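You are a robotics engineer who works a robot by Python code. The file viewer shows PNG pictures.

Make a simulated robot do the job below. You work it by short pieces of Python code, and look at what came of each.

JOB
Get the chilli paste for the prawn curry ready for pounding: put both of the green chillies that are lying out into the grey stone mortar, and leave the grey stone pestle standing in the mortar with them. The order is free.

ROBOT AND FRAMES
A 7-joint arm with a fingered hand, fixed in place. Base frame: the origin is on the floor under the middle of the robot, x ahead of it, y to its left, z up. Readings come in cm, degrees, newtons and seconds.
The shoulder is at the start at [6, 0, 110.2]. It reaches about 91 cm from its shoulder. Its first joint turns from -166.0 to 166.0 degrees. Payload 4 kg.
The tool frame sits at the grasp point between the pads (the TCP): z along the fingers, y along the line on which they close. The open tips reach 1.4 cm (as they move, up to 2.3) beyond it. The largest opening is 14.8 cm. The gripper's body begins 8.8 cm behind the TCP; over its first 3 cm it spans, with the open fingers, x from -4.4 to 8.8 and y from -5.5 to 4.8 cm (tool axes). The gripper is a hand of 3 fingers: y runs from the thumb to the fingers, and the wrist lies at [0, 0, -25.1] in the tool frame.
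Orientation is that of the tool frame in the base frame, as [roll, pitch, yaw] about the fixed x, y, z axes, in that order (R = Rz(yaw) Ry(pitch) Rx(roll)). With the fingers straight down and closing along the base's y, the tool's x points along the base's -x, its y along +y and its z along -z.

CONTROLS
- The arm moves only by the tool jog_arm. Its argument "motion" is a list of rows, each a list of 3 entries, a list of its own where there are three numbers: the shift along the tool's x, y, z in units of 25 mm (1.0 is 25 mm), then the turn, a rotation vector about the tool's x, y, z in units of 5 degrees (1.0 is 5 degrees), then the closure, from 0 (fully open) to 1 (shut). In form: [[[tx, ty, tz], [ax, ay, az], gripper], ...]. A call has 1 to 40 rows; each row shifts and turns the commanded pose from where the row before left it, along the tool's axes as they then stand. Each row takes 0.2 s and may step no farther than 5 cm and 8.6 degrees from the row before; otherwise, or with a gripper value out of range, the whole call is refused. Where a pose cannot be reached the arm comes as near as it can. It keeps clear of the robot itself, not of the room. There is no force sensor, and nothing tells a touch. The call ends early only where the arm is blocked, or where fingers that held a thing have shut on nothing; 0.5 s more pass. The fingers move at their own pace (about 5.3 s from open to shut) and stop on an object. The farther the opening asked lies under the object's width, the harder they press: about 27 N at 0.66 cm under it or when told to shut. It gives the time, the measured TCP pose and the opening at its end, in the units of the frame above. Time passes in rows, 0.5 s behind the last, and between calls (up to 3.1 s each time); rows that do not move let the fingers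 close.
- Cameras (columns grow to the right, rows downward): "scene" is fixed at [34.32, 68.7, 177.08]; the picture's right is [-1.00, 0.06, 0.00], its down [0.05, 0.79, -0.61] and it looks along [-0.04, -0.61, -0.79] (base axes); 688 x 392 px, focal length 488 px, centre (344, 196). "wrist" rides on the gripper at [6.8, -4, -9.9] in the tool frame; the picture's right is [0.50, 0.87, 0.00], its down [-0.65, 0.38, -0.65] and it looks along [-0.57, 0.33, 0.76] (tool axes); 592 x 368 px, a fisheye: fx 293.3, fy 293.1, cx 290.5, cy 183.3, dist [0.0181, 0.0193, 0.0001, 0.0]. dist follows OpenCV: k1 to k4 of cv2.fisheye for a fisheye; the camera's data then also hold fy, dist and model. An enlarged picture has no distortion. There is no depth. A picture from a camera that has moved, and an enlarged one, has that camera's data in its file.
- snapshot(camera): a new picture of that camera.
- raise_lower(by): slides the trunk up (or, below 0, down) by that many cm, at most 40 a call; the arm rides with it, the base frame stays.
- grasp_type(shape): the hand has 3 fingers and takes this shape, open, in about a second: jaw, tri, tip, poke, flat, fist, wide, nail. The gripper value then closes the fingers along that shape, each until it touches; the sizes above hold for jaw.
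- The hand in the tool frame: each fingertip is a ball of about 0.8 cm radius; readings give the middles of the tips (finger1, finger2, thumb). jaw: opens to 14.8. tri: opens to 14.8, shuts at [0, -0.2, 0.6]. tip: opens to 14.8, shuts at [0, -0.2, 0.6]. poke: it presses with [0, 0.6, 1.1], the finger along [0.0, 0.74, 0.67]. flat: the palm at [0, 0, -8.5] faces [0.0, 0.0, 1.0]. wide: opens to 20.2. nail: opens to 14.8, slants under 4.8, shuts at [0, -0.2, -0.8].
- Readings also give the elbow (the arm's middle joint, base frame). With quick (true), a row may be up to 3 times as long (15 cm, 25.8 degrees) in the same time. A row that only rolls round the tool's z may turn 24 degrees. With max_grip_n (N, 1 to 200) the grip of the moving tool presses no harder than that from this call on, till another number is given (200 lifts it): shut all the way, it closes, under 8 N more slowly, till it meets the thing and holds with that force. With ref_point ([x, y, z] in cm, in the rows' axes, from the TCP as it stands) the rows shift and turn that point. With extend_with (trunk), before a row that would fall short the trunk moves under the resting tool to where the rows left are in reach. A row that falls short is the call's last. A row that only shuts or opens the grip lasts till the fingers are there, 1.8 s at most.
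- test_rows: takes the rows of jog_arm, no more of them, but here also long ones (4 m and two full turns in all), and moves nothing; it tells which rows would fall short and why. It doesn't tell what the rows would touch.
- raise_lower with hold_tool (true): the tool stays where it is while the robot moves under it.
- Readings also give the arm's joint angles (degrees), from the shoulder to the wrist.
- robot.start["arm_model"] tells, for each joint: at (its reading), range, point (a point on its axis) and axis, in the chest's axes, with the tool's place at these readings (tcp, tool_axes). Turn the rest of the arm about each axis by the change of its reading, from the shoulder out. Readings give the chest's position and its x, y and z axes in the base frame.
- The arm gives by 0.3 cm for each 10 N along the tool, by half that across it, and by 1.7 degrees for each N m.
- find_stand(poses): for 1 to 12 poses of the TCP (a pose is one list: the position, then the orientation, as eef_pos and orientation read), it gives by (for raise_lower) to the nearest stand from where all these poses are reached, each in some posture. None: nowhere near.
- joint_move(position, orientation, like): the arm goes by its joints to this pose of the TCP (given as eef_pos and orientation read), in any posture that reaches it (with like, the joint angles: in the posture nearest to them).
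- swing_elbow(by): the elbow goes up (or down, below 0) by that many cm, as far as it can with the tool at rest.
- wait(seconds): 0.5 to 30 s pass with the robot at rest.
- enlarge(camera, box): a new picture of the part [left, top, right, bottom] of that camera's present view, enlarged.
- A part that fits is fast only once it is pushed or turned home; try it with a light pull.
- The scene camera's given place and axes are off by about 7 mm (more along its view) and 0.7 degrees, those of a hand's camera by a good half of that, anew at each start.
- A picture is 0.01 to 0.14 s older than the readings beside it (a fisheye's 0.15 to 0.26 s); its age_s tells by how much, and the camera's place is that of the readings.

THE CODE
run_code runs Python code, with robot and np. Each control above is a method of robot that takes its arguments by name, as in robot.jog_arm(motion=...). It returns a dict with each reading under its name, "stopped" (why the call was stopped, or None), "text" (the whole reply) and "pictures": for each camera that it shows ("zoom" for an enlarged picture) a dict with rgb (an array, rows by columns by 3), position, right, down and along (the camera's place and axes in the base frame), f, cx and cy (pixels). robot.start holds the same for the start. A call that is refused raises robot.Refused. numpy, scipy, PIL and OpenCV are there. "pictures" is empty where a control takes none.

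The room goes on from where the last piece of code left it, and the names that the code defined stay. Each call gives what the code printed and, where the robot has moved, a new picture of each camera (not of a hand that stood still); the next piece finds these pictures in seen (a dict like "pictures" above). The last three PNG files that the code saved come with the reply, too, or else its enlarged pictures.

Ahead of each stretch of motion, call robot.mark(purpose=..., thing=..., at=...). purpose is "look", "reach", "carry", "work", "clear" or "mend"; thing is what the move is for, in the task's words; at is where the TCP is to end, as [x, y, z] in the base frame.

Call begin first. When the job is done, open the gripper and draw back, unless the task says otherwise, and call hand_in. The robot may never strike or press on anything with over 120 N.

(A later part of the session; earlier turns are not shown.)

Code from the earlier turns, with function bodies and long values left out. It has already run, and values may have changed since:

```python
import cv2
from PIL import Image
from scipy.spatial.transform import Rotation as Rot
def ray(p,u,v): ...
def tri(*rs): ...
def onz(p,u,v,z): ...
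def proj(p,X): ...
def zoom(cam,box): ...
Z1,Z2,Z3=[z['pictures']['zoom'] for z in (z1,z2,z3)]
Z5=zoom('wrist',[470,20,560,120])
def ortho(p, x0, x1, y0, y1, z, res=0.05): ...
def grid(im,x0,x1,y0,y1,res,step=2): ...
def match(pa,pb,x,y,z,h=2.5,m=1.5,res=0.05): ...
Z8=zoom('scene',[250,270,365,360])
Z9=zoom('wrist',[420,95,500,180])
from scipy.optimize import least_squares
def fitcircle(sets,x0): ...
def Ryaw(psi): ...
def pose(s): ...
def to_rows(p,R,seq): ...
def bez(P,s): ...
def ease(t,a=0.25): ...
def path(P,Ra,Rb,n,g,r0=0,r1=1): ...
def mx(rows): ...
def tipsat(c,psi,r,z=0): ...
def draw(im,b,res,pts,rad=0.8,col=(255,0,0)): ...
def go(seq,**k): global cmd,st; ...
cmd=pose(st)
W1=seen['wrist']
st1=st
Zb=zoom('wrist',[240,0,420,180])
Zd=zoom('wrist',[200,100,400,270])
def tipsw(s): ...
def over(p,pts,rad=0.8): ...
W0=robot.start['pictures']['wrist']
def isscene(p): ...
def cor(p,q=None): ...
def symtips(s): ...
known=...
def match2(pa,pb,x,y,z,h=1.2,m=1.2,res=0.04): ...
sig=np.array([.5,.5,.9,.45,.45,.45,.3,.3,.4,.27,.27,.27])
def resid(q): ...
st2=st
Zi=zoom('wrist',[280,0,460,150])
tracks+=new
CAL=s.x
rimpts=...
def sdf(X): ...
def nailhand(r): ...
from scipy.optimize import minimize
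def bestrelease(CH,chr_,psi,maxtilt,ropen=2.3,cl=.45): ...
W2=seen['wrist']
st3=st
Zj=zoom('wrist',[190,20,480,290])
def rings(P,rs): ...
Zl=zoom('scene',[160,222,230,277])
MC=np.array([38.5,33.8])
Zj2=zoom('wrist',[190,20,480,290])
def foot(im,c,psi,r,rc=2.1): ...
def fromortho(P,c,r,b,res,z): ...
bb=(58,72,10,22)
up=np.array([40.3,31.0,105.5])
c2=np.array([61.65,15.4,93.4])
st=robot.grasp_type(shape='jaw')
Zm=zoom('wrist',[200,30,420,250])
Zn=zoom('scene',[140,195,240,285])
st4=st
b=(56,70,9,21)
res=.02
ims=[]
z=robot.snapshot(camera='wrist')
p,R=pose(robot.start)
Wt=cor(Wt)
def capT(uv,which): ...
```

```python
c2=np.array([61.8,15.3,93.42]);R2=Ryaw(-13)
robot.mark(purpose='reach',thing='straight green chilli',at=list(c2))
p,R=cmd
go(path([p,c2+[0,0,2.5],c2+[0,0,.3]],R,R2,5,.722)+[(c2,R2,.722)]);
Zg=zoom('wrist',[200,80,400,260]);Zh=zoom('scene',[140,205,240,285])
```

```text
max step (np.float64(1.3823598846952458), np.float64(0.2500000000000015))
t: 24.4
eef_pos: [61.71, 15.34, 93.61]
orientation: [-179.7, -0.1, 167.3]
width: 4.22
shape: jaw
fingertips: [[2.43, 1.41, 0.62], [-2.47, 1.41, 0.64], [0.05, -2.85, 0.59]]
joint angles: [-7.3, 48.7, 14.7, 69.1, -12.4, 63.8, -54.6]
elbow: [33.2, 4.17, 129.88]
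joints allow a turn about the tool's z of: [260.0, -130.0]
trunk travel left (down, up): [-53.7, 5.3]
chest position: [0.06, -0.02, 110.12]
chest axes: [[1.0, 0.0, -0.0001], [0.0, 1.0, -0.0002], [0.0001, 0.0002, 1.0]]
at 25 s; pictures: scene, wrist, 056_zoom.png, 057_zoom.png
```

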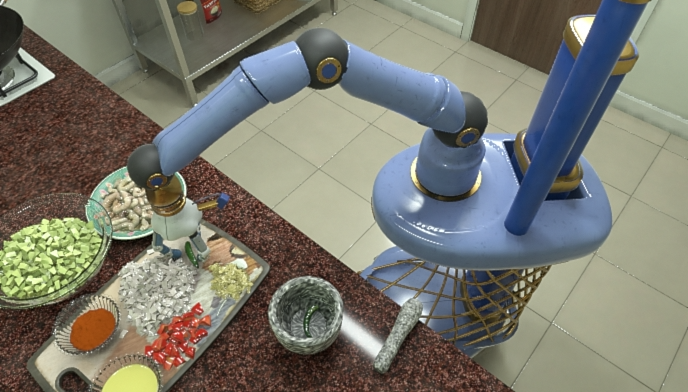

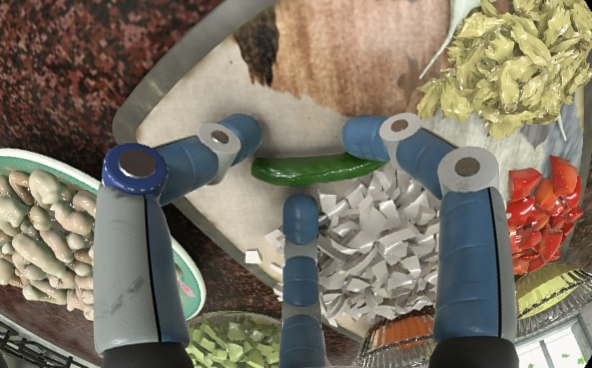

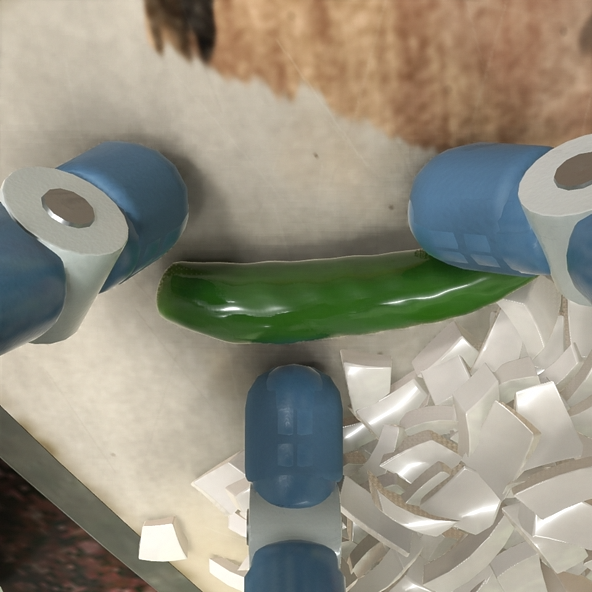

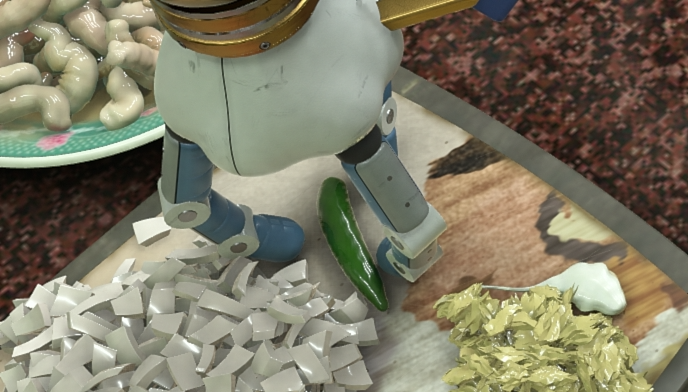

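```python
print(Zg['position'][2]-9.9)
c2=np.array([61.87,15.12,93.38])
robot.mark(purpose='reach',thing='straight green chilli',at=list(c2))
go([(c2,R2,.722),(c2,R2,1.0)],max_grip_n=5);
Zg=zoom('wrist',[200,80,400,260]);Zh=zoom('scene',[140,205,240,285]);print(Zg['position'][2]-9.9)
```

```text
93.66999999999999
max step (np.float64(0.1972308292331629), np.float64(0.0))
t: 27.3
eef_pos: [61.73, 15.11, 93.43]
orientation: [-179.8, -0.1, 167.3]
width: 1.26
shape: jaw
fingertips: [[0.64, 0.16, 0.52], [-1.77, 0.99, 0.48], [-0.03, -1.13, 0.46]]
joint angles: [-7.0, 48.7, 14.7, 69.3, -12.3, 63.7, -54.8]
elbow: [33.22, 4.48, 129.75]
joints allow a turn about the tool's z of: [260.0, -130.0]
trunk travel left (down, up): [-53.7, 5.3]
chest position: [0.06, -0.03, 110.11]
chest axes: [[1.0, -0.0001, -0.0001], [0.0001, 1.0, -0.0001], [0.0001, 0.0001, 1.0]]
93.72
at 27 s; pictures: scene, wrist, 060_zoom.png, 061_zoom.png
```

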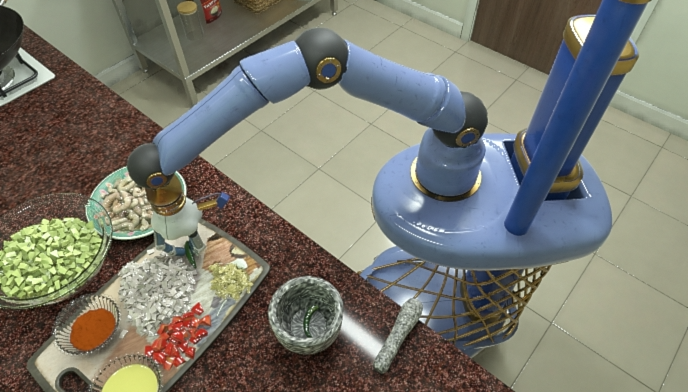

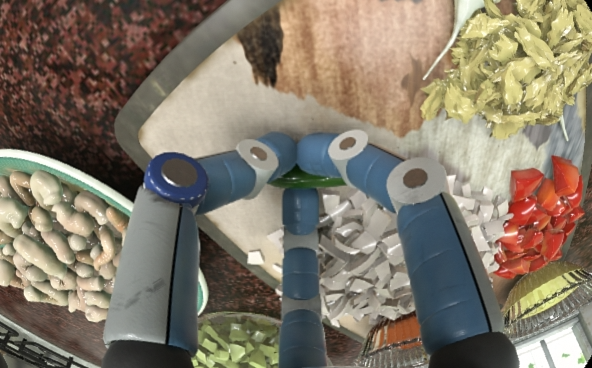

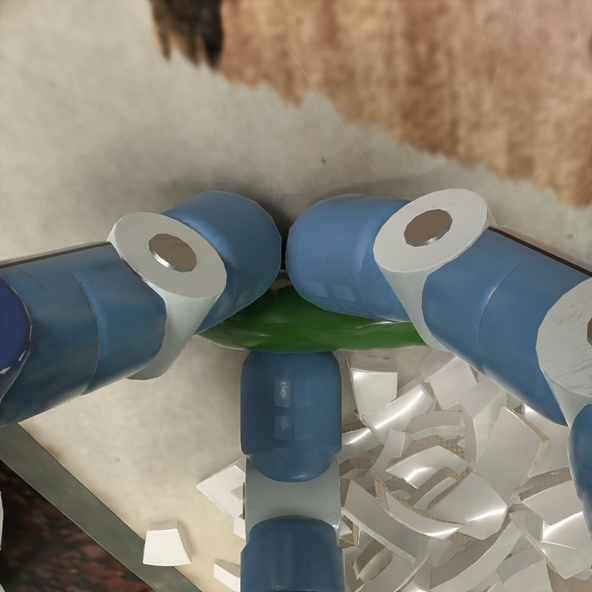

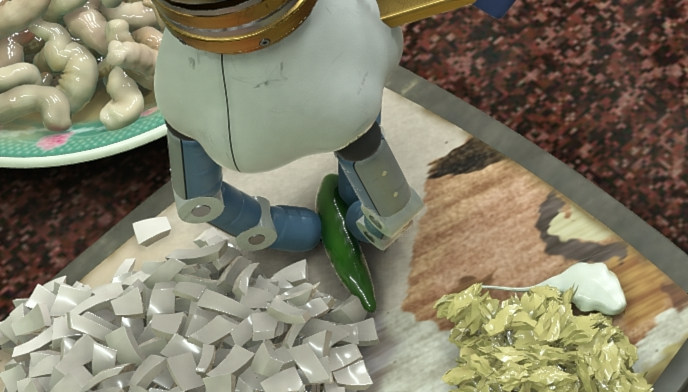

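```python
robot.mark(purpose='carry',thing='straight green chilli',at=[38.5,33.8,98])
go([(c2+[0,0,h],R2,1.0) for h in (.4,1.1,1.9,2.7,3.5)]);
Zg=zoom('wrist',[200,80,400,260]);Zh=zoom('scene',[155,215,225,275])
Zo=zoom('scene',[262,272,350,358])
```

```text
max step (np.float64(0.8000000000000114), np.float64(0.0))
t: 28.7
eef_pos: [61.81, 15.27, 96.81]
orientation: [-179.8, -0.1, 167.3]
width: 1.24
shape: jaw
fingertips: [[0.64, 0.16, 0.52], [-1.78, 0.91, 0.66], [-0.03, -1.13, 0.46]]
joint angles: [-7.0, 46.5, 15.1, 67.0, -11.8, 68.0, -55.2]
elbow: [32.52, 4.21, 130.78]
joints allow a turn about the tool's z of: [260.0, -130.0]
trunk travel left (down, up): [-53.7, 5.3]
chest position: [0.05, -0.03, 110.11]
chest axes: [[1.0, 0.0, 0.0], [0.0, 1.0, -0.0001], [0.0, 0.0001, 1.0]]
at 29 s; pictures: scene, wrist, 064_zoom.png, 065_zoom.png, 066_zoom.png
```

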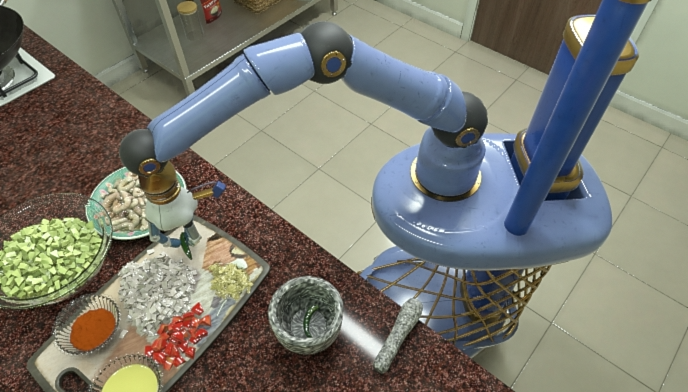

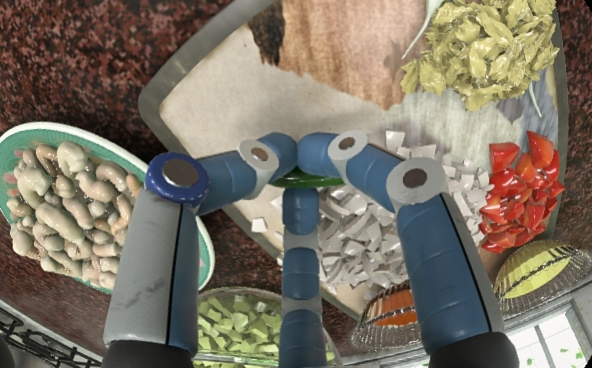

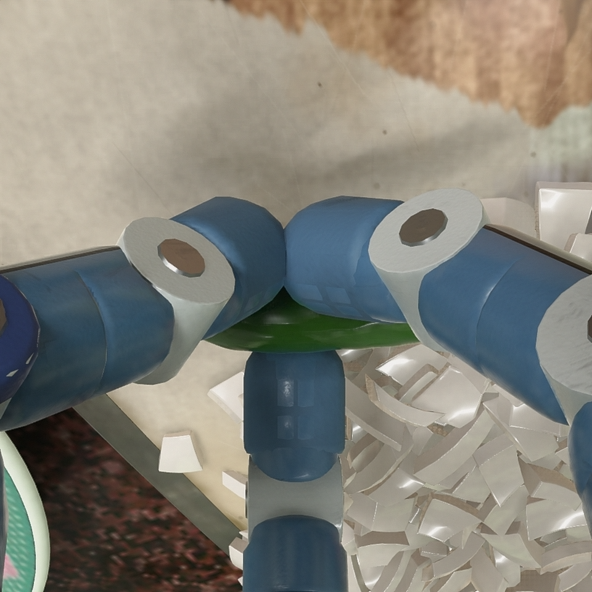

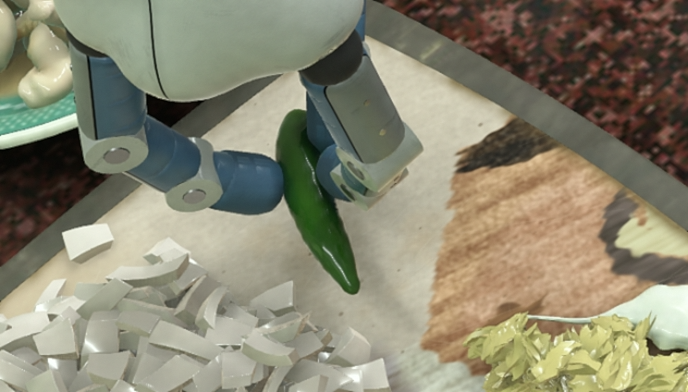

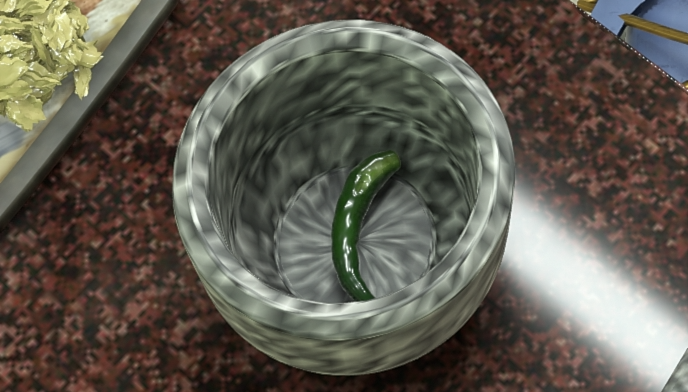

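```python
print(capT((258,152),'t'),capT((176,171),'t'),capT((347,143),'f'),capT((414,177),'f'))
print('blunt',*tri(ray(cor(Zo),393,159),ray(cor(Zj2),189,172)))
print('mid',*tri(ray(cor(Zo),345,243),ray(cor(Zj2),300,250)))
b=(32,45,27.3,40.3);res=.025
Image.fromarray(np.hstack([grid(ortho(cor(P),*b,94.8,res),*b,res) for P in (Zo,Zj2)])).save('o.png')
p,R=pose(st)
ch=np.array([onz(cor(Zh),u,v,p[2]-.55) for (u,v) in [(297,118),(293,150),(303,190),(322,230),(340,265),(352,288)]]);print(ch-p)
CH2=R.inv().apply(ch-p);chr2=np.array([.55,.62,.62,.58,.42,.2])
def jawhand(rs):
    P=[];Rr=[];rad=[.88,1.15,1.3,1.2]
    for k,(d,r) in enumerate(zip(([.866,.5],[-.866,.5],[0,-1]),rs)):
        t=r-2.85
        J=np.array([[r,.6],[4.35+.95*t,-1.15],[5.4+.6*t,-4.2],[3.8,-9.5]]) if k<2 else np.array([[r,.6],[3.9+.95*t,-1.7],[5.7+.6*t,-4.3],[3.8,-9.5]])
        for i in range(3):
            for s in (0,.33,.66):
                j=J[i]*(1-s)+J[i+1]*s;P.append([d[0]*j[0],d[1]*j[0],j[1]]);Rr.append(rad[i] if s==0 else (0.9 if i==0 else 1.0))
    return np.array(P),np.array(Rr)
Rr2=Ryaw(-38)
P,rr=jawhand([2.3]*3)
for x in (38.6,39.0,39.3):
  for z in (97.2,97.6,98,98.5):
    q=np.array([x,33.4,z]);print(x,z,round((sdf(Rr2.apply(P)+q)-rr).min(),2),round((sdf(Rr2.apply(CH2)+q)-chr2).min(),2))
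print(Rr2.apply(CH2))
```

```text
[ 2.54 -1.63] [ 4.72 -4.04] [ 2.26 -0.83] [ 3.88 -3.77]
blunt [36.72 30.7  94.54] [0.05902904263007211, 0.05902904263005834]
mid [38.61 34.43 95.02] [0.2106002835025722, 0.21060028350255292]
[[ 1.14 -1.87 -0.55]
 [ 1.12 -0.7  -0.55]
 [ 0.63  0.78 -0.55]
 [-0.12  2.25 -0.55]
 [-0.8   3.52 -0.55]
 [-1.25  4.35 -0.55]]
38.6 97.2 -0.56 0.33
38.6 97.6 -0.31 0.39
38.6 98 -0.25 0.44
38.6 98.5 -0.07 0.51
39.0 97.2 -0.75 0.23
39.0 97.6 -0.7 0.29
39.0 98 -0.64 0.34
39.0 98.5 -0.45 0.41
39.3 97.2 -1.04 0.14
39.3 97.6 -0.99 0.19
39.3 98 -0.9 0.25
39.3 98.5 -0.75 0.32
[[ 0.24 -2.17 -0.55]
 [ 0.71 -1.1  -0.55]
 [ 0.91  0.44 -0.55]
 [ 0.86  2.09 -0.54]
 [ 0.78  3.53 -0.54]
 [ 0.73  4.46 -0.54]]
at 29 s; pictures: o.png
```

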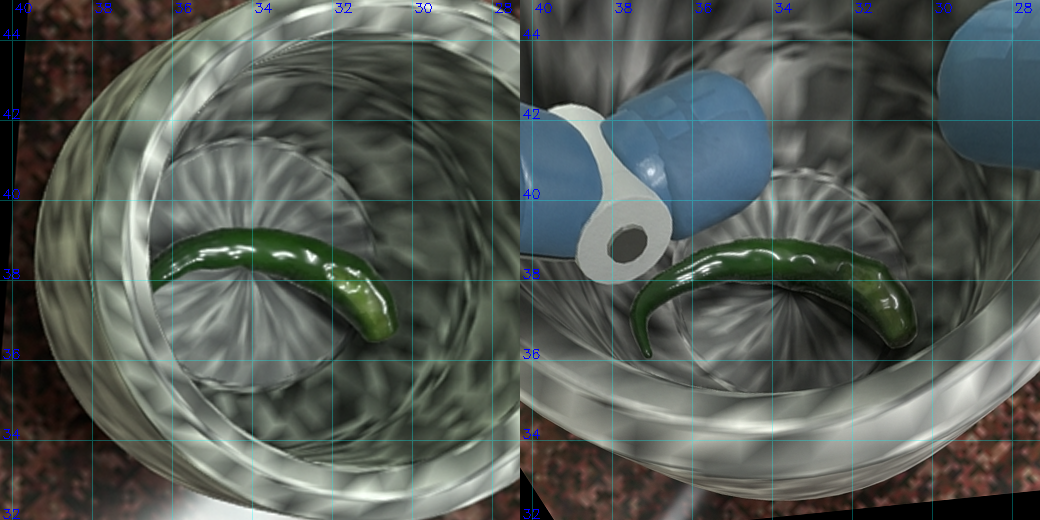

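```python
def rel2(psi,maxtilt,cl=.5):
    H=[jawhand([.7,2.0,1.1]),jawhand([2.3]*3)];P=np.vstack([H[0][0],H[1][0],CH2]);rr=np.r_[H[0][1],H[1][1],chr2];w=chr2**2/np.sum(chr2**2)
    def Rq(q): return Rot.from_rotvec([q[3],q[4],0])*Ryaw(psi)
    def con(q):
        X=Rq(q).apply(P)+q[:3];C=X[-len(CH2):]
        return np.r_[sdf(X)-rr-cl,np.radians(maxtilt)**2+1e-6-q[3]**2-q[4]**2,4.3-chr2-np.hypot(*(C[:,:2]-MC).T),(w@C)[0]-40.0]
    best=None
    for k in range(6):
        rg=np.random.default_rng(k)
        s=minimize(lambda q:(w@(Rq(q).apply(CH2)+q[:3]))[2],np.r_[np.array([39.2,32.8])+rg.normal(0,.3,2),101,rg.normal(0,.05,2)],constraints={'type':'ineq','fun':con},method='SLSQP')
        if con(s.x).min()>-.02 and(best is None or s.fun<best.fun):best=s
    return best.x[:3],np.degrees(best.x[3:]),best.fun
for psi in(-35,-45):
  for mt in (1,8,15): print(psi,mt,*rel2(psi,mt))
```

```text
-35 1 [ 39.3   33.19 100.47] [-0.24 -0.97] 99.93542166261444
-35 8 [39.24 33.21 99.9 ] [-1.78 -7.8 ] 99.43849230664394
-35 15 [39.19 33.22 99.32] [ -4.23 -14.39] 98.93213893451872
-45 1 [ 39.24  33.03 100.53] [-0.41 -0.91] 99.99548303154688
-45 8 [39.19 33.05 99.98] [-3.29 -7.29] 99.521455840937
-45 15 [39.14 33.07 99.36] [ -6.28 -13.62] 98.97769398354781
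at 29 s; pictures: none, as the robot has not moved
```

```python
q2=np.array([39.2,33.1,99.7]);Rr2=Rot.from_rotvec([-5,-11,0],degrees=True)*Ryaw(-42)
p,R=cmd
seq=path([p,p+[0,0,9],q2+[1,-1,12],q2+[-.3,0,7],q2],R,Rr2,19,1.0,0.05,.8)
P,rr=jawhand([.7,2.0,1.1]);print([round(min((sdf(Q.apply(P)+q)-rr).min(),(sdf(Q.apply(CH2)+q)-chr2).min()),1) for q,Q,g in seq])
robot.mark(purpose='carry',thing='straight green chilli',at=list(q2))
go(seq);
Zp=zoom('wrist',[150,0,460,290]);Zk=zoom('scene',[250,260,365,360]);st5=st
```

```text
[np.float64(18.1), np.float64(18.0), np.float64(17.7), np.float64(16.8), np.float64(15.6), np.float64(14.1), np.float64(12.8), np.float64(11.1), np.float64(9.6), np.float64(8.2), np.float64(7.0), np.float64(6.0), np.float64(5.3), np.float64(4.6), np.float64(3.3), np.float64(1.6), np.float64(0.9), np.float64(0.7), np.float64(0.7)]
max step (np.float64(2.662308420009083), np.float64(2.7514615016855477))
t: 32.9
eef_pos: [39.01, 33.29, 99.67]
orientation: [176.7, 11.4, 137.9]
width: 1.24
shape: jaw
fingertips: [[0.64, 0.16, 0.52], [-1.78, 0.91, 0.66], [-0.03, -1.13, 0.46]]
joint angles: [-40.5, 23.9, 13.5, 101.5, -21.2, 54.5, 16.9]
elbow: [18.04, 11.7, 139.2]
joints allow a turn about the tool's z of: [220.0, -220.0]
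trunk travel left (down, up): [-53.7, 5.3]
chest position: [0.05, -0.02, 110.11]
chest axes: [[1.0, 0.0, 0.0], [0.0, 1.0, -0.0002], [0.0, 0.0002, 1.0]]
at 33 s; pictures: scene, wrist, 069_zoom.png, 070_zoom.png
```

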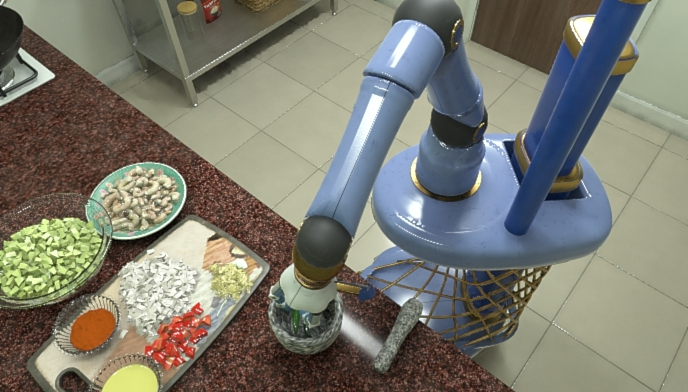

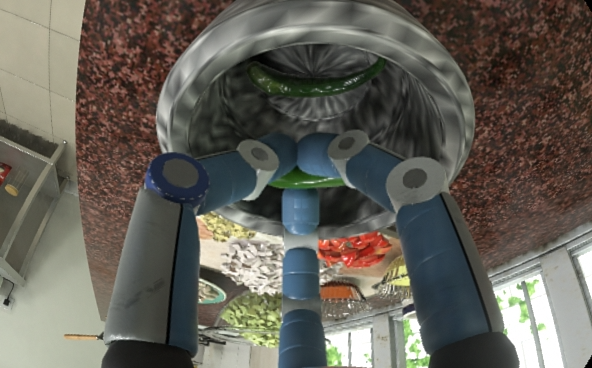

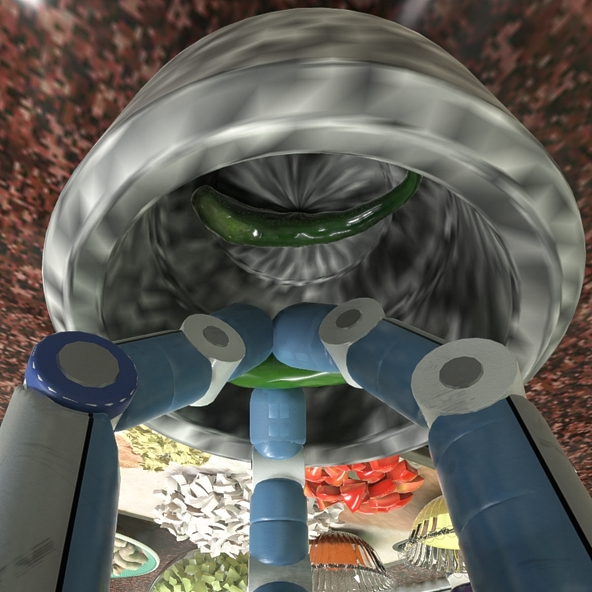

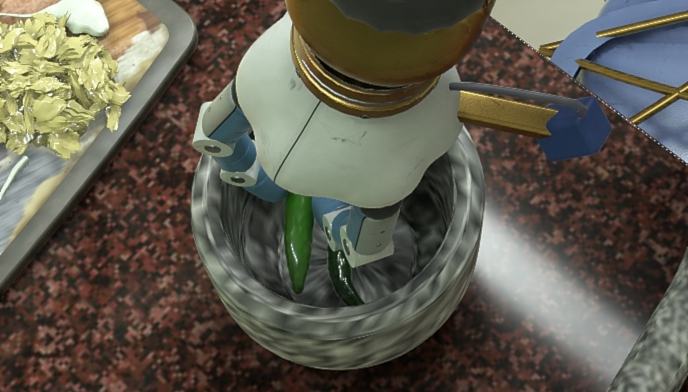

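```python
robot.mark(purpose='clear',thing='straight green chilli',at=list(q2))
go([(q2,Rr2,.79)]);
Zp2=zoom('wrist',[150,0,460,290]);Zk=zoom('scene',[250,260,365,360]);Zq=zoom('scene',[355,288,445,382])
b=(14,32,26,46);res=.03
Image.fromarray(np.hstack([grid(ortho(cor(P),*b,92.8,res),*b,res) for P in (Zq,Z5)])).save('o.png')
Image.fromarray(Zp2['rgb']).save('a.png');Image.fromarray(Zq['rgb']).save('b.png')
```

```text
max step (np.float64(0.0), np.float64(6.5568814498634055e-15))
t: 33.9
eef_pos: [39.01, 33.3, 99.69]
orientation: [176.5, 11.3, 137.8]
width: 3.25
shape: jaw
fingertips: [[1.96, 1.19, 0.54], [-2.09, 1.22, 0.66], [0.04, -2.41, 0.58]]
joint angles: [-40.5, 23.9, 13.5, 101.5, -21.1, 54.5, 16.9]
elbow: [18.04, 11.7, 139.2]
joints allow a turn about the tool's z of: [220.0, -220.0]
trunk travel left (down, up): [-53.7, 5.3]
chest position: [0.05, -0.02, 110.11]
chest axes: [[1.0, 0.0, 0.0], [0.0, 1.0, -0.0002], [0.0, 0.0002, 1.0]]
at 34 s; pictures: scene, wrist, o.png, a.png, b.png
```

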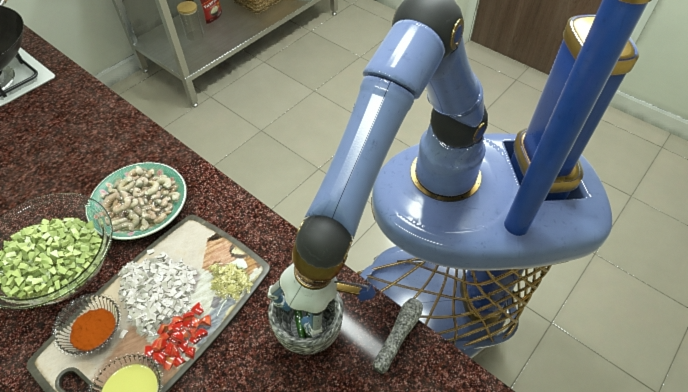

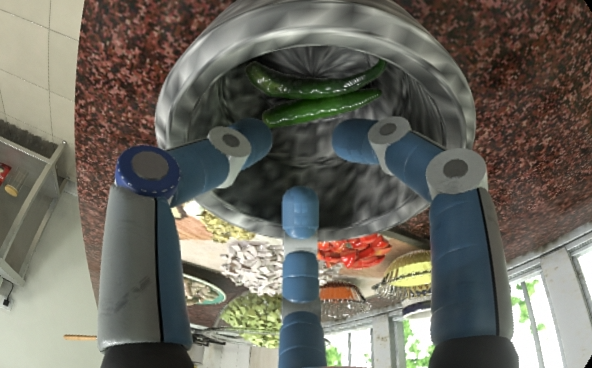

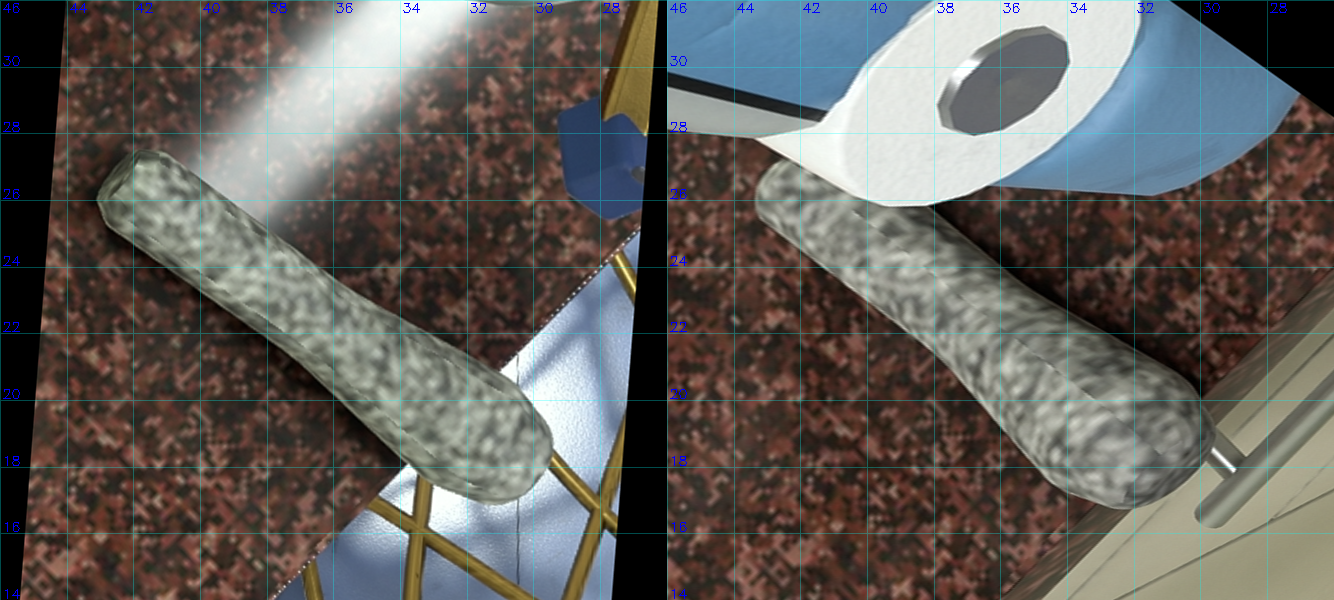

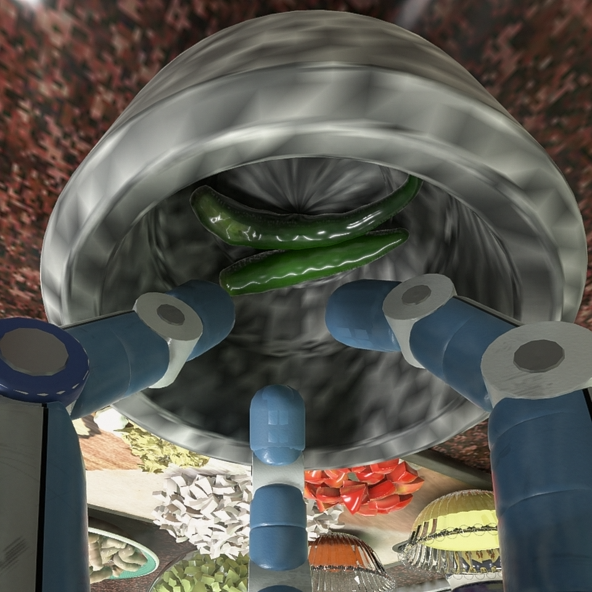

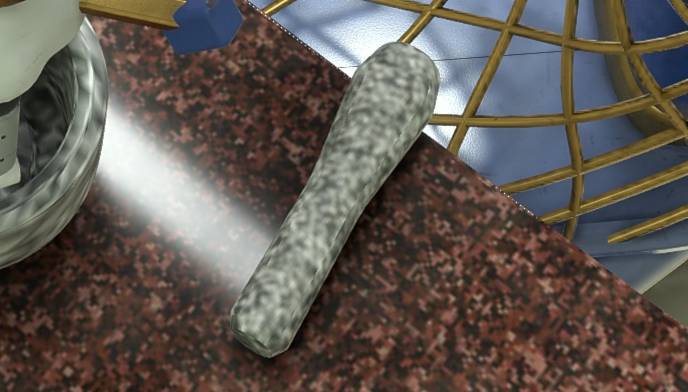

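```python
PS=np.array([0,.5,1.5,2.8,4.5,6,7.5,10,12,14.5,15.3]);PR=np.array([.9,1.45,1.9,2.05,1.85,1.6,1.42,1.42,1.38,1.3,.9])
H0=np.array([17.9,30.0,93.22]);H1=np.array([26.6,42.6,92.25]);u0=(H1-H0)/np.linalg.norm(H1-H0)
def graspPose(H0,u0,s=10.8,below=.28):
    y=np.cross([0,0,-1],u0);y/=np.linalg.norm(y);z=np.cross(u0,y);Rg=Rot.from_matrix(np.stack([u0,y,z],1))
    return H0+u0*s-Rg.apply([0,-.7,.6-below]),Rg
pg,Rg=graspPose(H0,u0);print(pg,Rg.as_euler('xyz',degrees=True))
HT=Rg.inv().apply(H0-pg);UT=Rg.inv().apply(u0)
def pestpts(HT,UT):
    e1=np.cross(UT,[0.1,1,0.2]);e1/=np.linalg.norm(e1);e2=np.cross(UT,e1)
    ss=np.r_[0,.25,np.arange(.5,15.3,.5)];t=np.linspace(0,2*np.pi,16,endpoint=False)
    return np.array([HT+UT*s+np.interp(s,PS,PR)*(np.cos(a)*e1+np.sin(a)*e2) for s in ss for a in t]),np.repeat(ss,16)
def placePose(Ldeg,theta,phi,off,zc,HT,UT):
    L=np.array([np.cos(np.radians(Ldeg)),np.sin(np.radians(Ldeg)),0]);Z=np.array([0,0,1.]);th=np.radians(theta)
    u=L*np.sin(th)+Z*np.cos(th);w=Rot.from_rotvec(-u*phi,degrees=True).apply(-L*np.cos(th)+Z*np.sin(th))
    wt=np.array([0,0,-1.]);wt=wt-UT*(wt@UT);wt/=np.linalg.norm(wt)
    R=Rot.from_matrix(np.stack([u,w,np.cross(u,w)],1)@np.stack([UT,wt,np.cross(UT,wt)],1).T)
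    hc=np.r_[MC+L[:2]*off,zc]
    return hc-R.apply(HT+UT*2.0),R
PP,SS=pestpts(HT,UT)
for off in (1.3,1.6,1.9):
  for th in (22,25,28):
    pf,Rf=placePose(172,th,40,off,96.05,HT,UT);d=sdf(Rf.apply(PP)+pf)
    print(off,th,'head',d[SS<1].min().round(2),d[(SS>=1)&(SS<4)].min().round(2),'rim',d[SS>=4].min().round(2))
for phi in (25,40,55,70):
    pf,Rf=placePose(172,25,phi,1.7,96.05,HT,UT)
    print(phi,pf,Rf.apply([0,0,-25.1])+pf,[round((sdf(Rf.apply(jawhand([r]*3)[0])+pf)-jawhand([r]*3)[1]).min(),2) for r in (2.9,3.6,4.2)],np.degrees((Rg.inv()*Rf).magnitude()))
    seq=[(q2+[0,0,7],Rr2,.79),(pg+[0,0,7],Rg,.5),(pg,Rg,.5),(pg+[0,0,8],Rg,.5),(pf+[3,0,10],Rf,.5),(pf,Rf,.5),(pf+Rf.apply([0,0,-8])+[0,0,8],Rf,.5)]
    print(robot.test_rows(motion=to_rows(*cmd,seq))['text'])
```

```text
[24.61 38.49 92.86] [-180.      3.62   55.38]
1.3 22 head -0.01 0.73 rim 0.61
1.3 25 head -0.02 0.66 rim 0.38
1.3 28 head -0.03 0.6 rim 0.16
1.6 22 head 0.02 0.63 rim 0.32
1.6 25 head 0.01 0.63 rim 0.09
1.6 28 head 0.0 0.61 rim -0.14
1.9 22 head 0.05 0.37 rim 0.07
1.9 25 head 0.04 0.36 rim -0.12
1.9 28 head 0.03 0.32 rim -0.32
25 [ 33.73  34.97 104.27] [ 52.67  21.6  113.89] [np.float64(1.26), np.float64(0.91), np.float64(0.65)] 117.6587765149326
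every row is in reach
fingertips at the last pose, as now bent (base frame): [[39.0, 32.1, 117.1], [40.7, 31.9, 113.4], [38.0, 29.0, 114.6]]
40 [ 33.8   34.79 104.32] [ 48.81  16.39 112.45] [np.float64(1.69), np.float64(1.48), np.float64(1.34)] 112.40724652493041
every row is in reach
fingertips at the last pose, as now bent (base frame): [[38.1, 30.2, 116.8], [39.8, 30.0, 113.1], [36.5, 27.7, 114.0]]
55 [ 33.83  34.6  104.35] [ 43.89  12.42 110.43] [np.float64(2.01), np.float64(1.84), np.float64(1.69)] 108.34025676613147
every row is in reach
fingertips at the last pose, as now bent (base frame): [[36.8, 28.7, 116.3], [38.6, 28.4, 112.6], [34.7, 26.9, 113.3]]
70 [ 33.81  34.4  104.35] [ 38.24   9.96 107.98] [np.float64(1.28), np.float64(1.1), np.float64(0.93)] 105.6139974255341
every row is in reach
fingertips at the last pose, as now bent (base frame): [[35.3, 27.5, 115.7], [37.0, 27.3, 111.9], [32.9, 26.6, 112.4]]
at 34 s; pictures: scene, wrist
```

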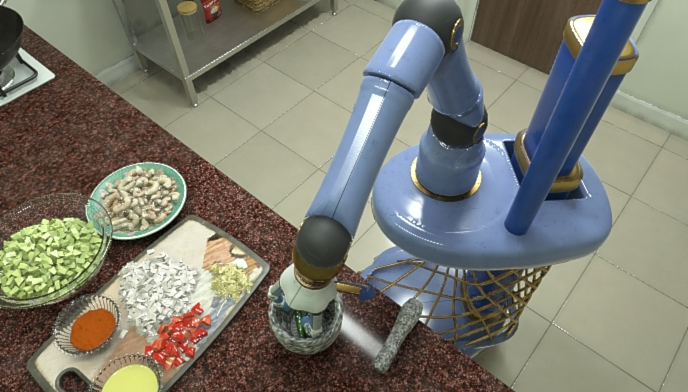

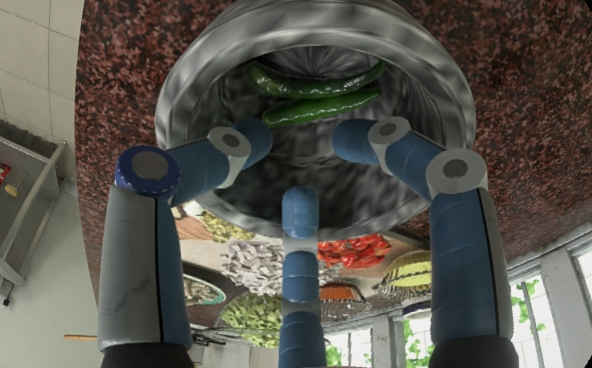

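```python
p,R=cmd
seq=path([p,p+[-.7,0,9],p+[-5,2,9],pg+[0,0,15],pg+[0,0,7]],R,Rg,16,lambda t:.79 if t<.2 else .51,0.1,1)
print([round((sdf(Q.apply(jawhand([2.4 if g>.7 else 4.4]*3)[0])+q)-rr).min(),1) for q,Q,g in seq])
robot.mark(purpose='reach',thing='grey stone pestle',at=list(pg))
go(seq,max_grip_n=200);st6=st
Zr=zoom('wrist',[130,0,460,300]);Zs=zoom('scene',[262,272,350,358])
```

```text
[np.float64(0.6), np.float64(1.1), np.float64(1.8), np.float64(1.9), np.float64(3.4), np.float64(4.7), np.float64(5.3), np.float64(5.7), np.float64(5.8), np.float64(5.5), np.float64(5.5), np.float64(5.7), np.float64(5.2), np.float64(4.5), np.float64(3.9), np.float64(3.7)]
max step (np.float64(2.0350567005593767), np.float64(7.214692059586709))
t: 37.4
eef_pos: [24.55, 38.53, 99.82]
orientation: [179.9, 3.7, 55.1]
width: 7.27
shape: jaw
fingertips: [[3.83, 2.24, 0.59], [-3.8, 2.21, 0.68], [-0.07, -4.4, 0.56]]
joint angles: [-57.6, 21.4, 7.9, 103.4, -2.7, 59.0, 101.3]
elbow: [14.02, 13.62, 140.32]
joints allow a turn about the tool's z of: [80.0, -320.0]
trunk travel left (down, up): [-53.7, 5.3]
chest position: [0.05, -0.01, 110.11]
chest axes: [[1.0, 0.0, 0.0], [0.0, 1.0, -0.0003], [0.0, 0.0003, 1.0]]
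at 37 s; pictures: scene, wrist, 083_zoom.png, 084_zoom.png
```

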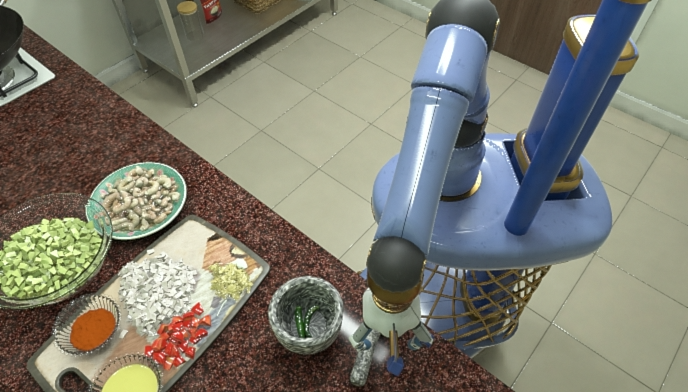

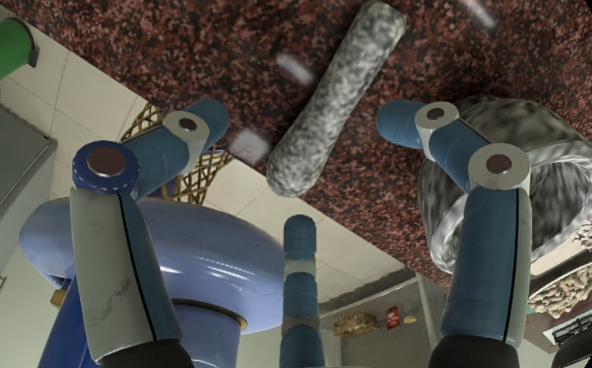

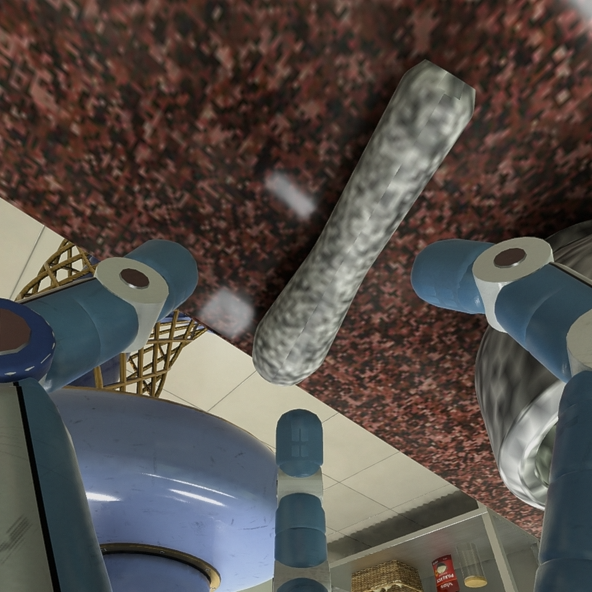

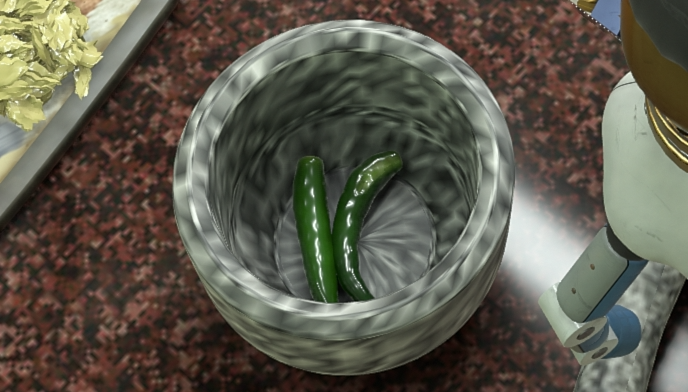

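```python
for xy in [(21,41),(20,39),(23,43.5),(27,37),(26,34),(29,40)]:
    print(xy,match(cor(Zq),cor(Zr),*xy,91.05,h=1.3,m=.8))
def drawpest(P,H,u):
    im=np.ascontiguousarray(P['rgb']).astype(np.uint8).copy();X,S=pestpts(H,u);uv=proj(cor(P),X).reshape(-1,16,2)
    m=np.zeros(im.shape[:2],np.uint8)
    for a,c in zip(uv[:-1],uv[1:]): cv2.fillConvexPoly(m,cv2.convexHull(np.round(np.vstack([a,c])).astype(np.int32)),255)
    cs,_=cv2.findContours(m,cv2.RETR_EXTERNAL,cv2.CHAIN_APPROX_NONE);cv2.drawContours(im,cs,-1,(0,255,255),1);return im
Image.fromarray(drawpest(Zr,H0,u0)).save('a.png');Image.fromarray(drawpest(Zq,H0,u0)).save('b.png');Image.fromarray(drawpest(Z5,H0,u0)).save('c.png')
```

```text
(21, 41) (array([21.09, 41.19, 90.77]), 0.98, np.float64(0.59))
(20, 39) (array([19.42, 38.11, 87.86]), 0.94, np.float64(0.45))
(23, 43.5) (array([23.61, 44.59, 94.75]), 0.4, np.float64(0.3))
(27, 37) (array([27.04, 36.71, 89.72]), 0.32, np.float64(0.48))
(26, 34) (array([25.89, 33.54, 89.94]), 0.33, np.float64(0.02))
(29, 40) (array([28.8 , 39.01, 87.25]), 0.11, np.float64(0.55))
at 37 s; pictures: a.png, b.png, c.png
```

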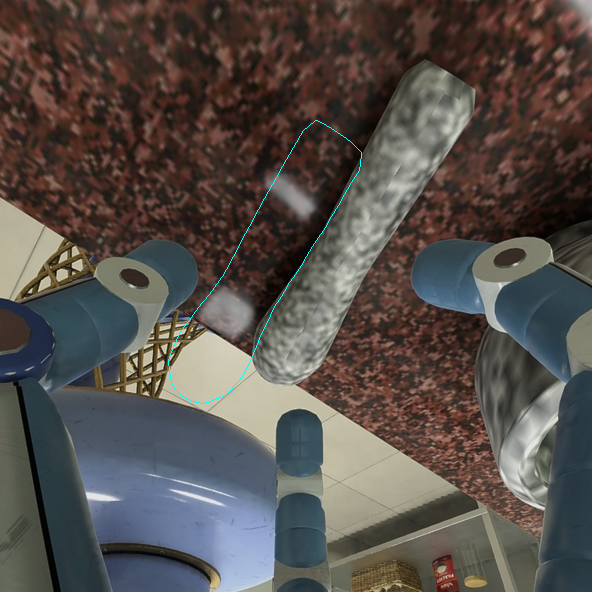

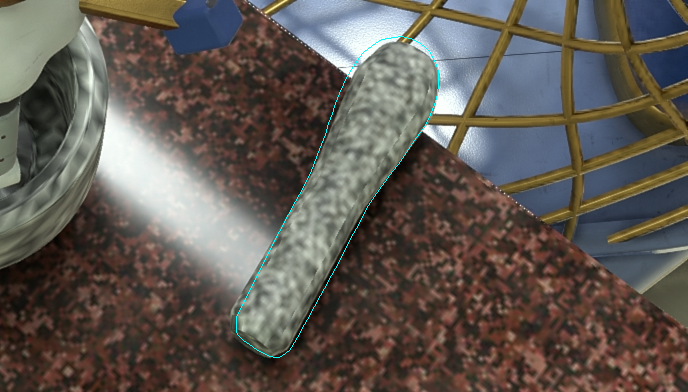

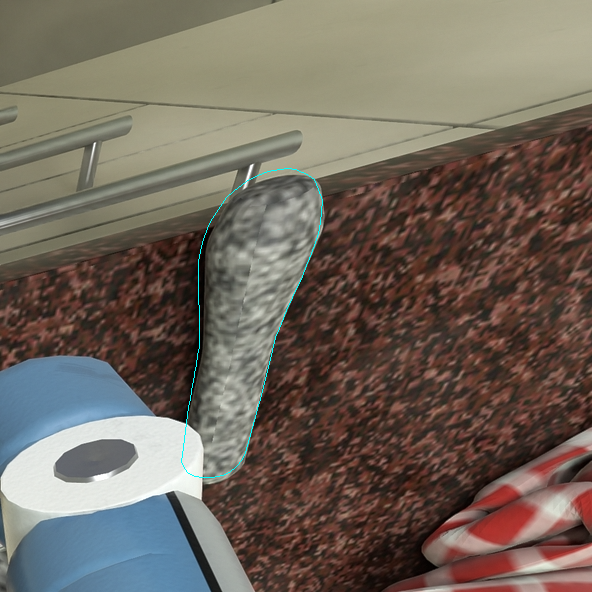

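```python
Zr2=zoom('wrist',[130,0,460,300]);Zt=zoom('scene',[325,300,440,392])
print(np.abs(cv2.GaussianBlur(Zr2['rgb'].astype(float),(0,0),2)-cv2.GaussianBlur(Zr['rgb'].astype(float),(0,0),2))[50:400,240:480].max())
print(*tri(ray(cor(Zr2),285,365),ray(cor(Zt),330,150)))
b=(14,36,26,48);res=.035
Image.fromarray(np.hstack([grid(ortho(cor(P),*b,92.5,res),*b,res) for P in (Zt,Zr2)])).save('o.png')
Image.fromarray(Zr2['rgb']).save('a.png');Image.fromarray(Zt['rgb']).save('b.png')
```

```text
22.537262346934
[ 25.54  39.74 101.8 ] [1.0439528526265134, 1.0439528526265243]
at 37 s; pictures: o.png, a.png, b.png
```

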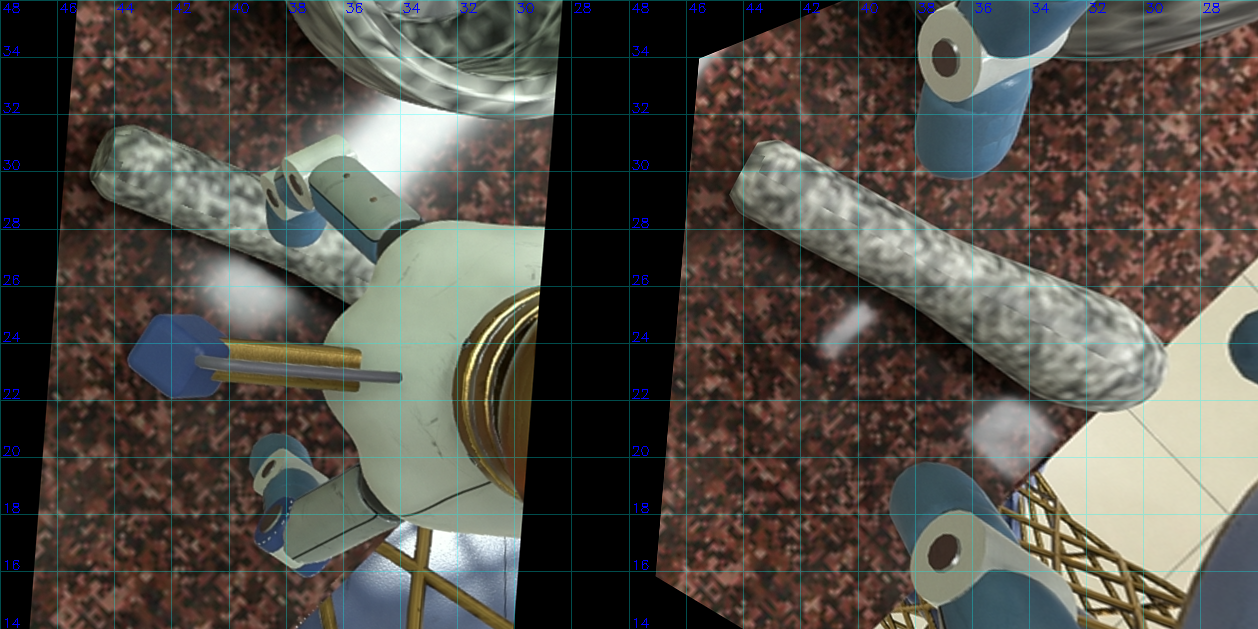

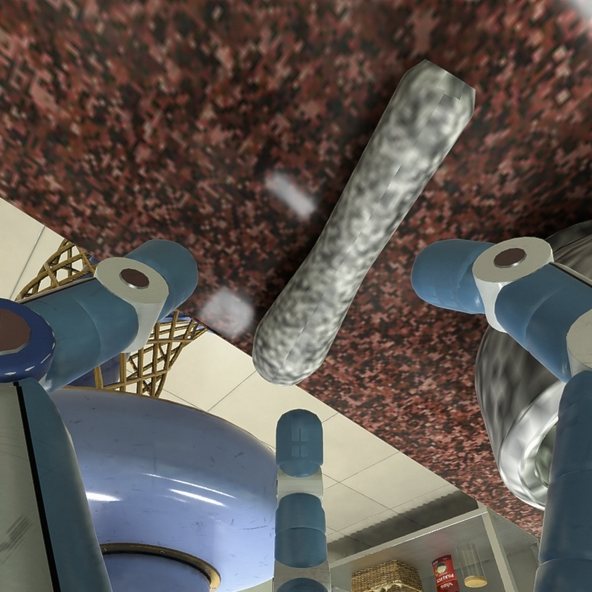

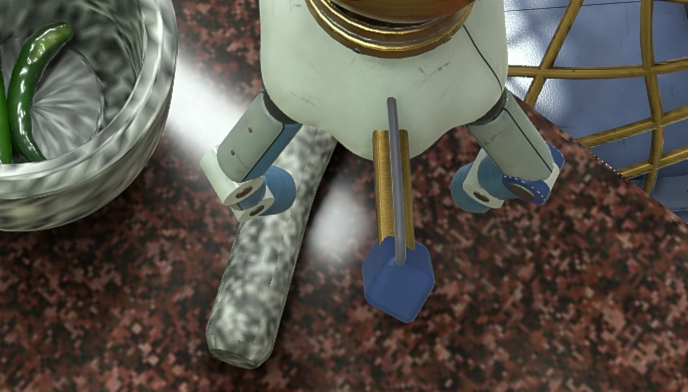

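```python
new=[]
def addtracks(Pa,Pb,xs,ys):
    n=0
    for x in xs:
        for y in ys:
            uv,s=match2(cor(Pa),cor(Pb),x,y,91.05,h=1.2,m=1.0)
            if s>.85: new.append((False,[(Pa,proj(cor(Pa),np.array([x,y,91.05]))[0]),(Pb,uv)]));n+=1
    print(n)
addtracks(Zq,Zr,np.arange(14,26,2.5),np.arange(35,47,2.5))
addtracks(Zt,Zr,np.arange(24,38,2.5),np.arange(38,48,2.5))
addtracks(Z8,Zj,np.arange(30,52,2.5),np.arange(20,46,2.5))
addtracks(Z8,Zp,np.arange(30,52,2.5),np.arange(20,46,2.5))
addtracks(Z2,Zj,np.arange(30,52,2.5),np.arange(20,46,2.5))
addtracks(Z2,Zp,np.arange(30,52,2.5),np.arange(20,46,2.5))
tracks2=tracks+new
T6=tipsw(st6);T4=tipsw(st4)
known2=[k for k in known if isscene(k[0])]+[(Zn,(262,197),T4[1],.15),(Zt,(270,190),T6[0],.2),(Zt,(478,190),T6[2],.2)]
# wrist views of the tips, in the tool frame (nominal mount)
def toolcam(P):
    o=dict(P);o['position']=np.array([6.78,-3.93,-9.93]);p,R=pose(robot.start)
    for k in('right','down','along'):o[k]=R.inv().apply(W0[k])
    return o
def sy(r,z): return np.array([[.866*r,.5*r,z],[-.866*r,.5*r,z],[0,-r,z]])
for P,uvs,T in [(W0,[(474,85),(298,267),(127,82)],sy(8.18,.59)),(Zd,[(468,213),(295.5,404),(137,215)],sy(2.52,-.8)),(Zr,[(448,275),(300,433),(166,273)],sy(4.41,.6))]:
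    for uv,X in zip(uvs,T): known2.append((toolcam(P),uv,X,.1))
keys=sorted({tuple(P['position']) for k,ob in tracks2 for P,uv in ob if not isscene(P)});print(len(keys))
DP={}
def cor(p,q=None,dp=None):
    q=CAL if q is None else q;dp=DP if dp is None else dp
    d=q[:6] if isscene(p) else q[6:12]
    M=np.stack([p['right'],p['down'],p['along']],1)
    M2=M@Rot.from_rotvec(d[3:],degrees=True).as_matrix()
    o=dict(p);o['position']=np.array(p['position'])+M@d[:3]+dp.get(tuple(p['position']),0);o['right'],o['down'],o['along']=M2.T
    return o
def resid2(q):
    r=list(q[:12]/sig)+list(q[12:]/.1);dp={k:q[12+3*i:15+3*i] for i,k in enumerate(keys)}
    for P,uv,X,s in known2:
        o,d=ray(cor(P,q,dp),*uv);r+=list(np.cross(X-o,d)/s)
    zs={True:[],False:[]}
    for k,ob in tracks2:
        rs=[ray(cor(P,q,dp),*uv) for P,uv in ob];X=np.mean([o+d*((q[-1]*0+ZB[bool(k)])-o[2])/d[2] for o,d in rs],0)
        for o,d in rs: r+=list(np.cross(X-o,d)/.06)
    return np.array(r)
def resid3(v):
    global ZB
    ZB={True:v[-2],False:v[-1]};return resid2(v[:-2])
s=least_squares(resid3,np.r_[CAL,np.zeros(3*len(keys)),92.0,91.0]);print(s.x,s.cost,len(s.fun))
CAL=s.x[:12];DP={k:s.x[12+3*i:15+3*i] for i,k in enumerate(keys)};zc=s.x[-1]
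print('floor centre',*tri(ray(cor(Z8),348,238),ray(cor(Z9),240,275),ray(cor(Zj),287,186)))
print('inner rim',*fitcircle([(cor(P),q) for P,q in rimpts],[38,33,100,5]))
Image.fromarray(np.hstack([grid(ortho(cor(P),*b,zc+1.45,res),*b,res) for P in (Zt,Zr2)])).save('o.png')
```

```text
7
1
0
0
0
0
4
[ 0.11 -0.02 -2.03 -0.02  0.34  1.12 -0.49  0.02  0.28  0.35 -0.1  -0.3
 -0.09 -0.15  0.06 -0.06 -0.05 -0.01 -0.04  0.01  0.03 -0.08  0.03 -0.03
 91.9  90.9 ] 26.937918946994714 315
floor centre [38.56 33.86 93.87] [0.0227912239570141, 0.15048663725521402, 0.13443871569216195]
inner rim [38.58 33.69 99.73  5.12] [ 0.03  0.11  0.11 -0.07  0.09 -0.    0.09 -0.07 -0.04  0.01  0.02  0.17
 -0.04  0.01  0.01 -0.06 -0.13 -0.06 -0.13 -0.14 -0.09  0.02  0.16]
at 37 s; pictures: o.png
```

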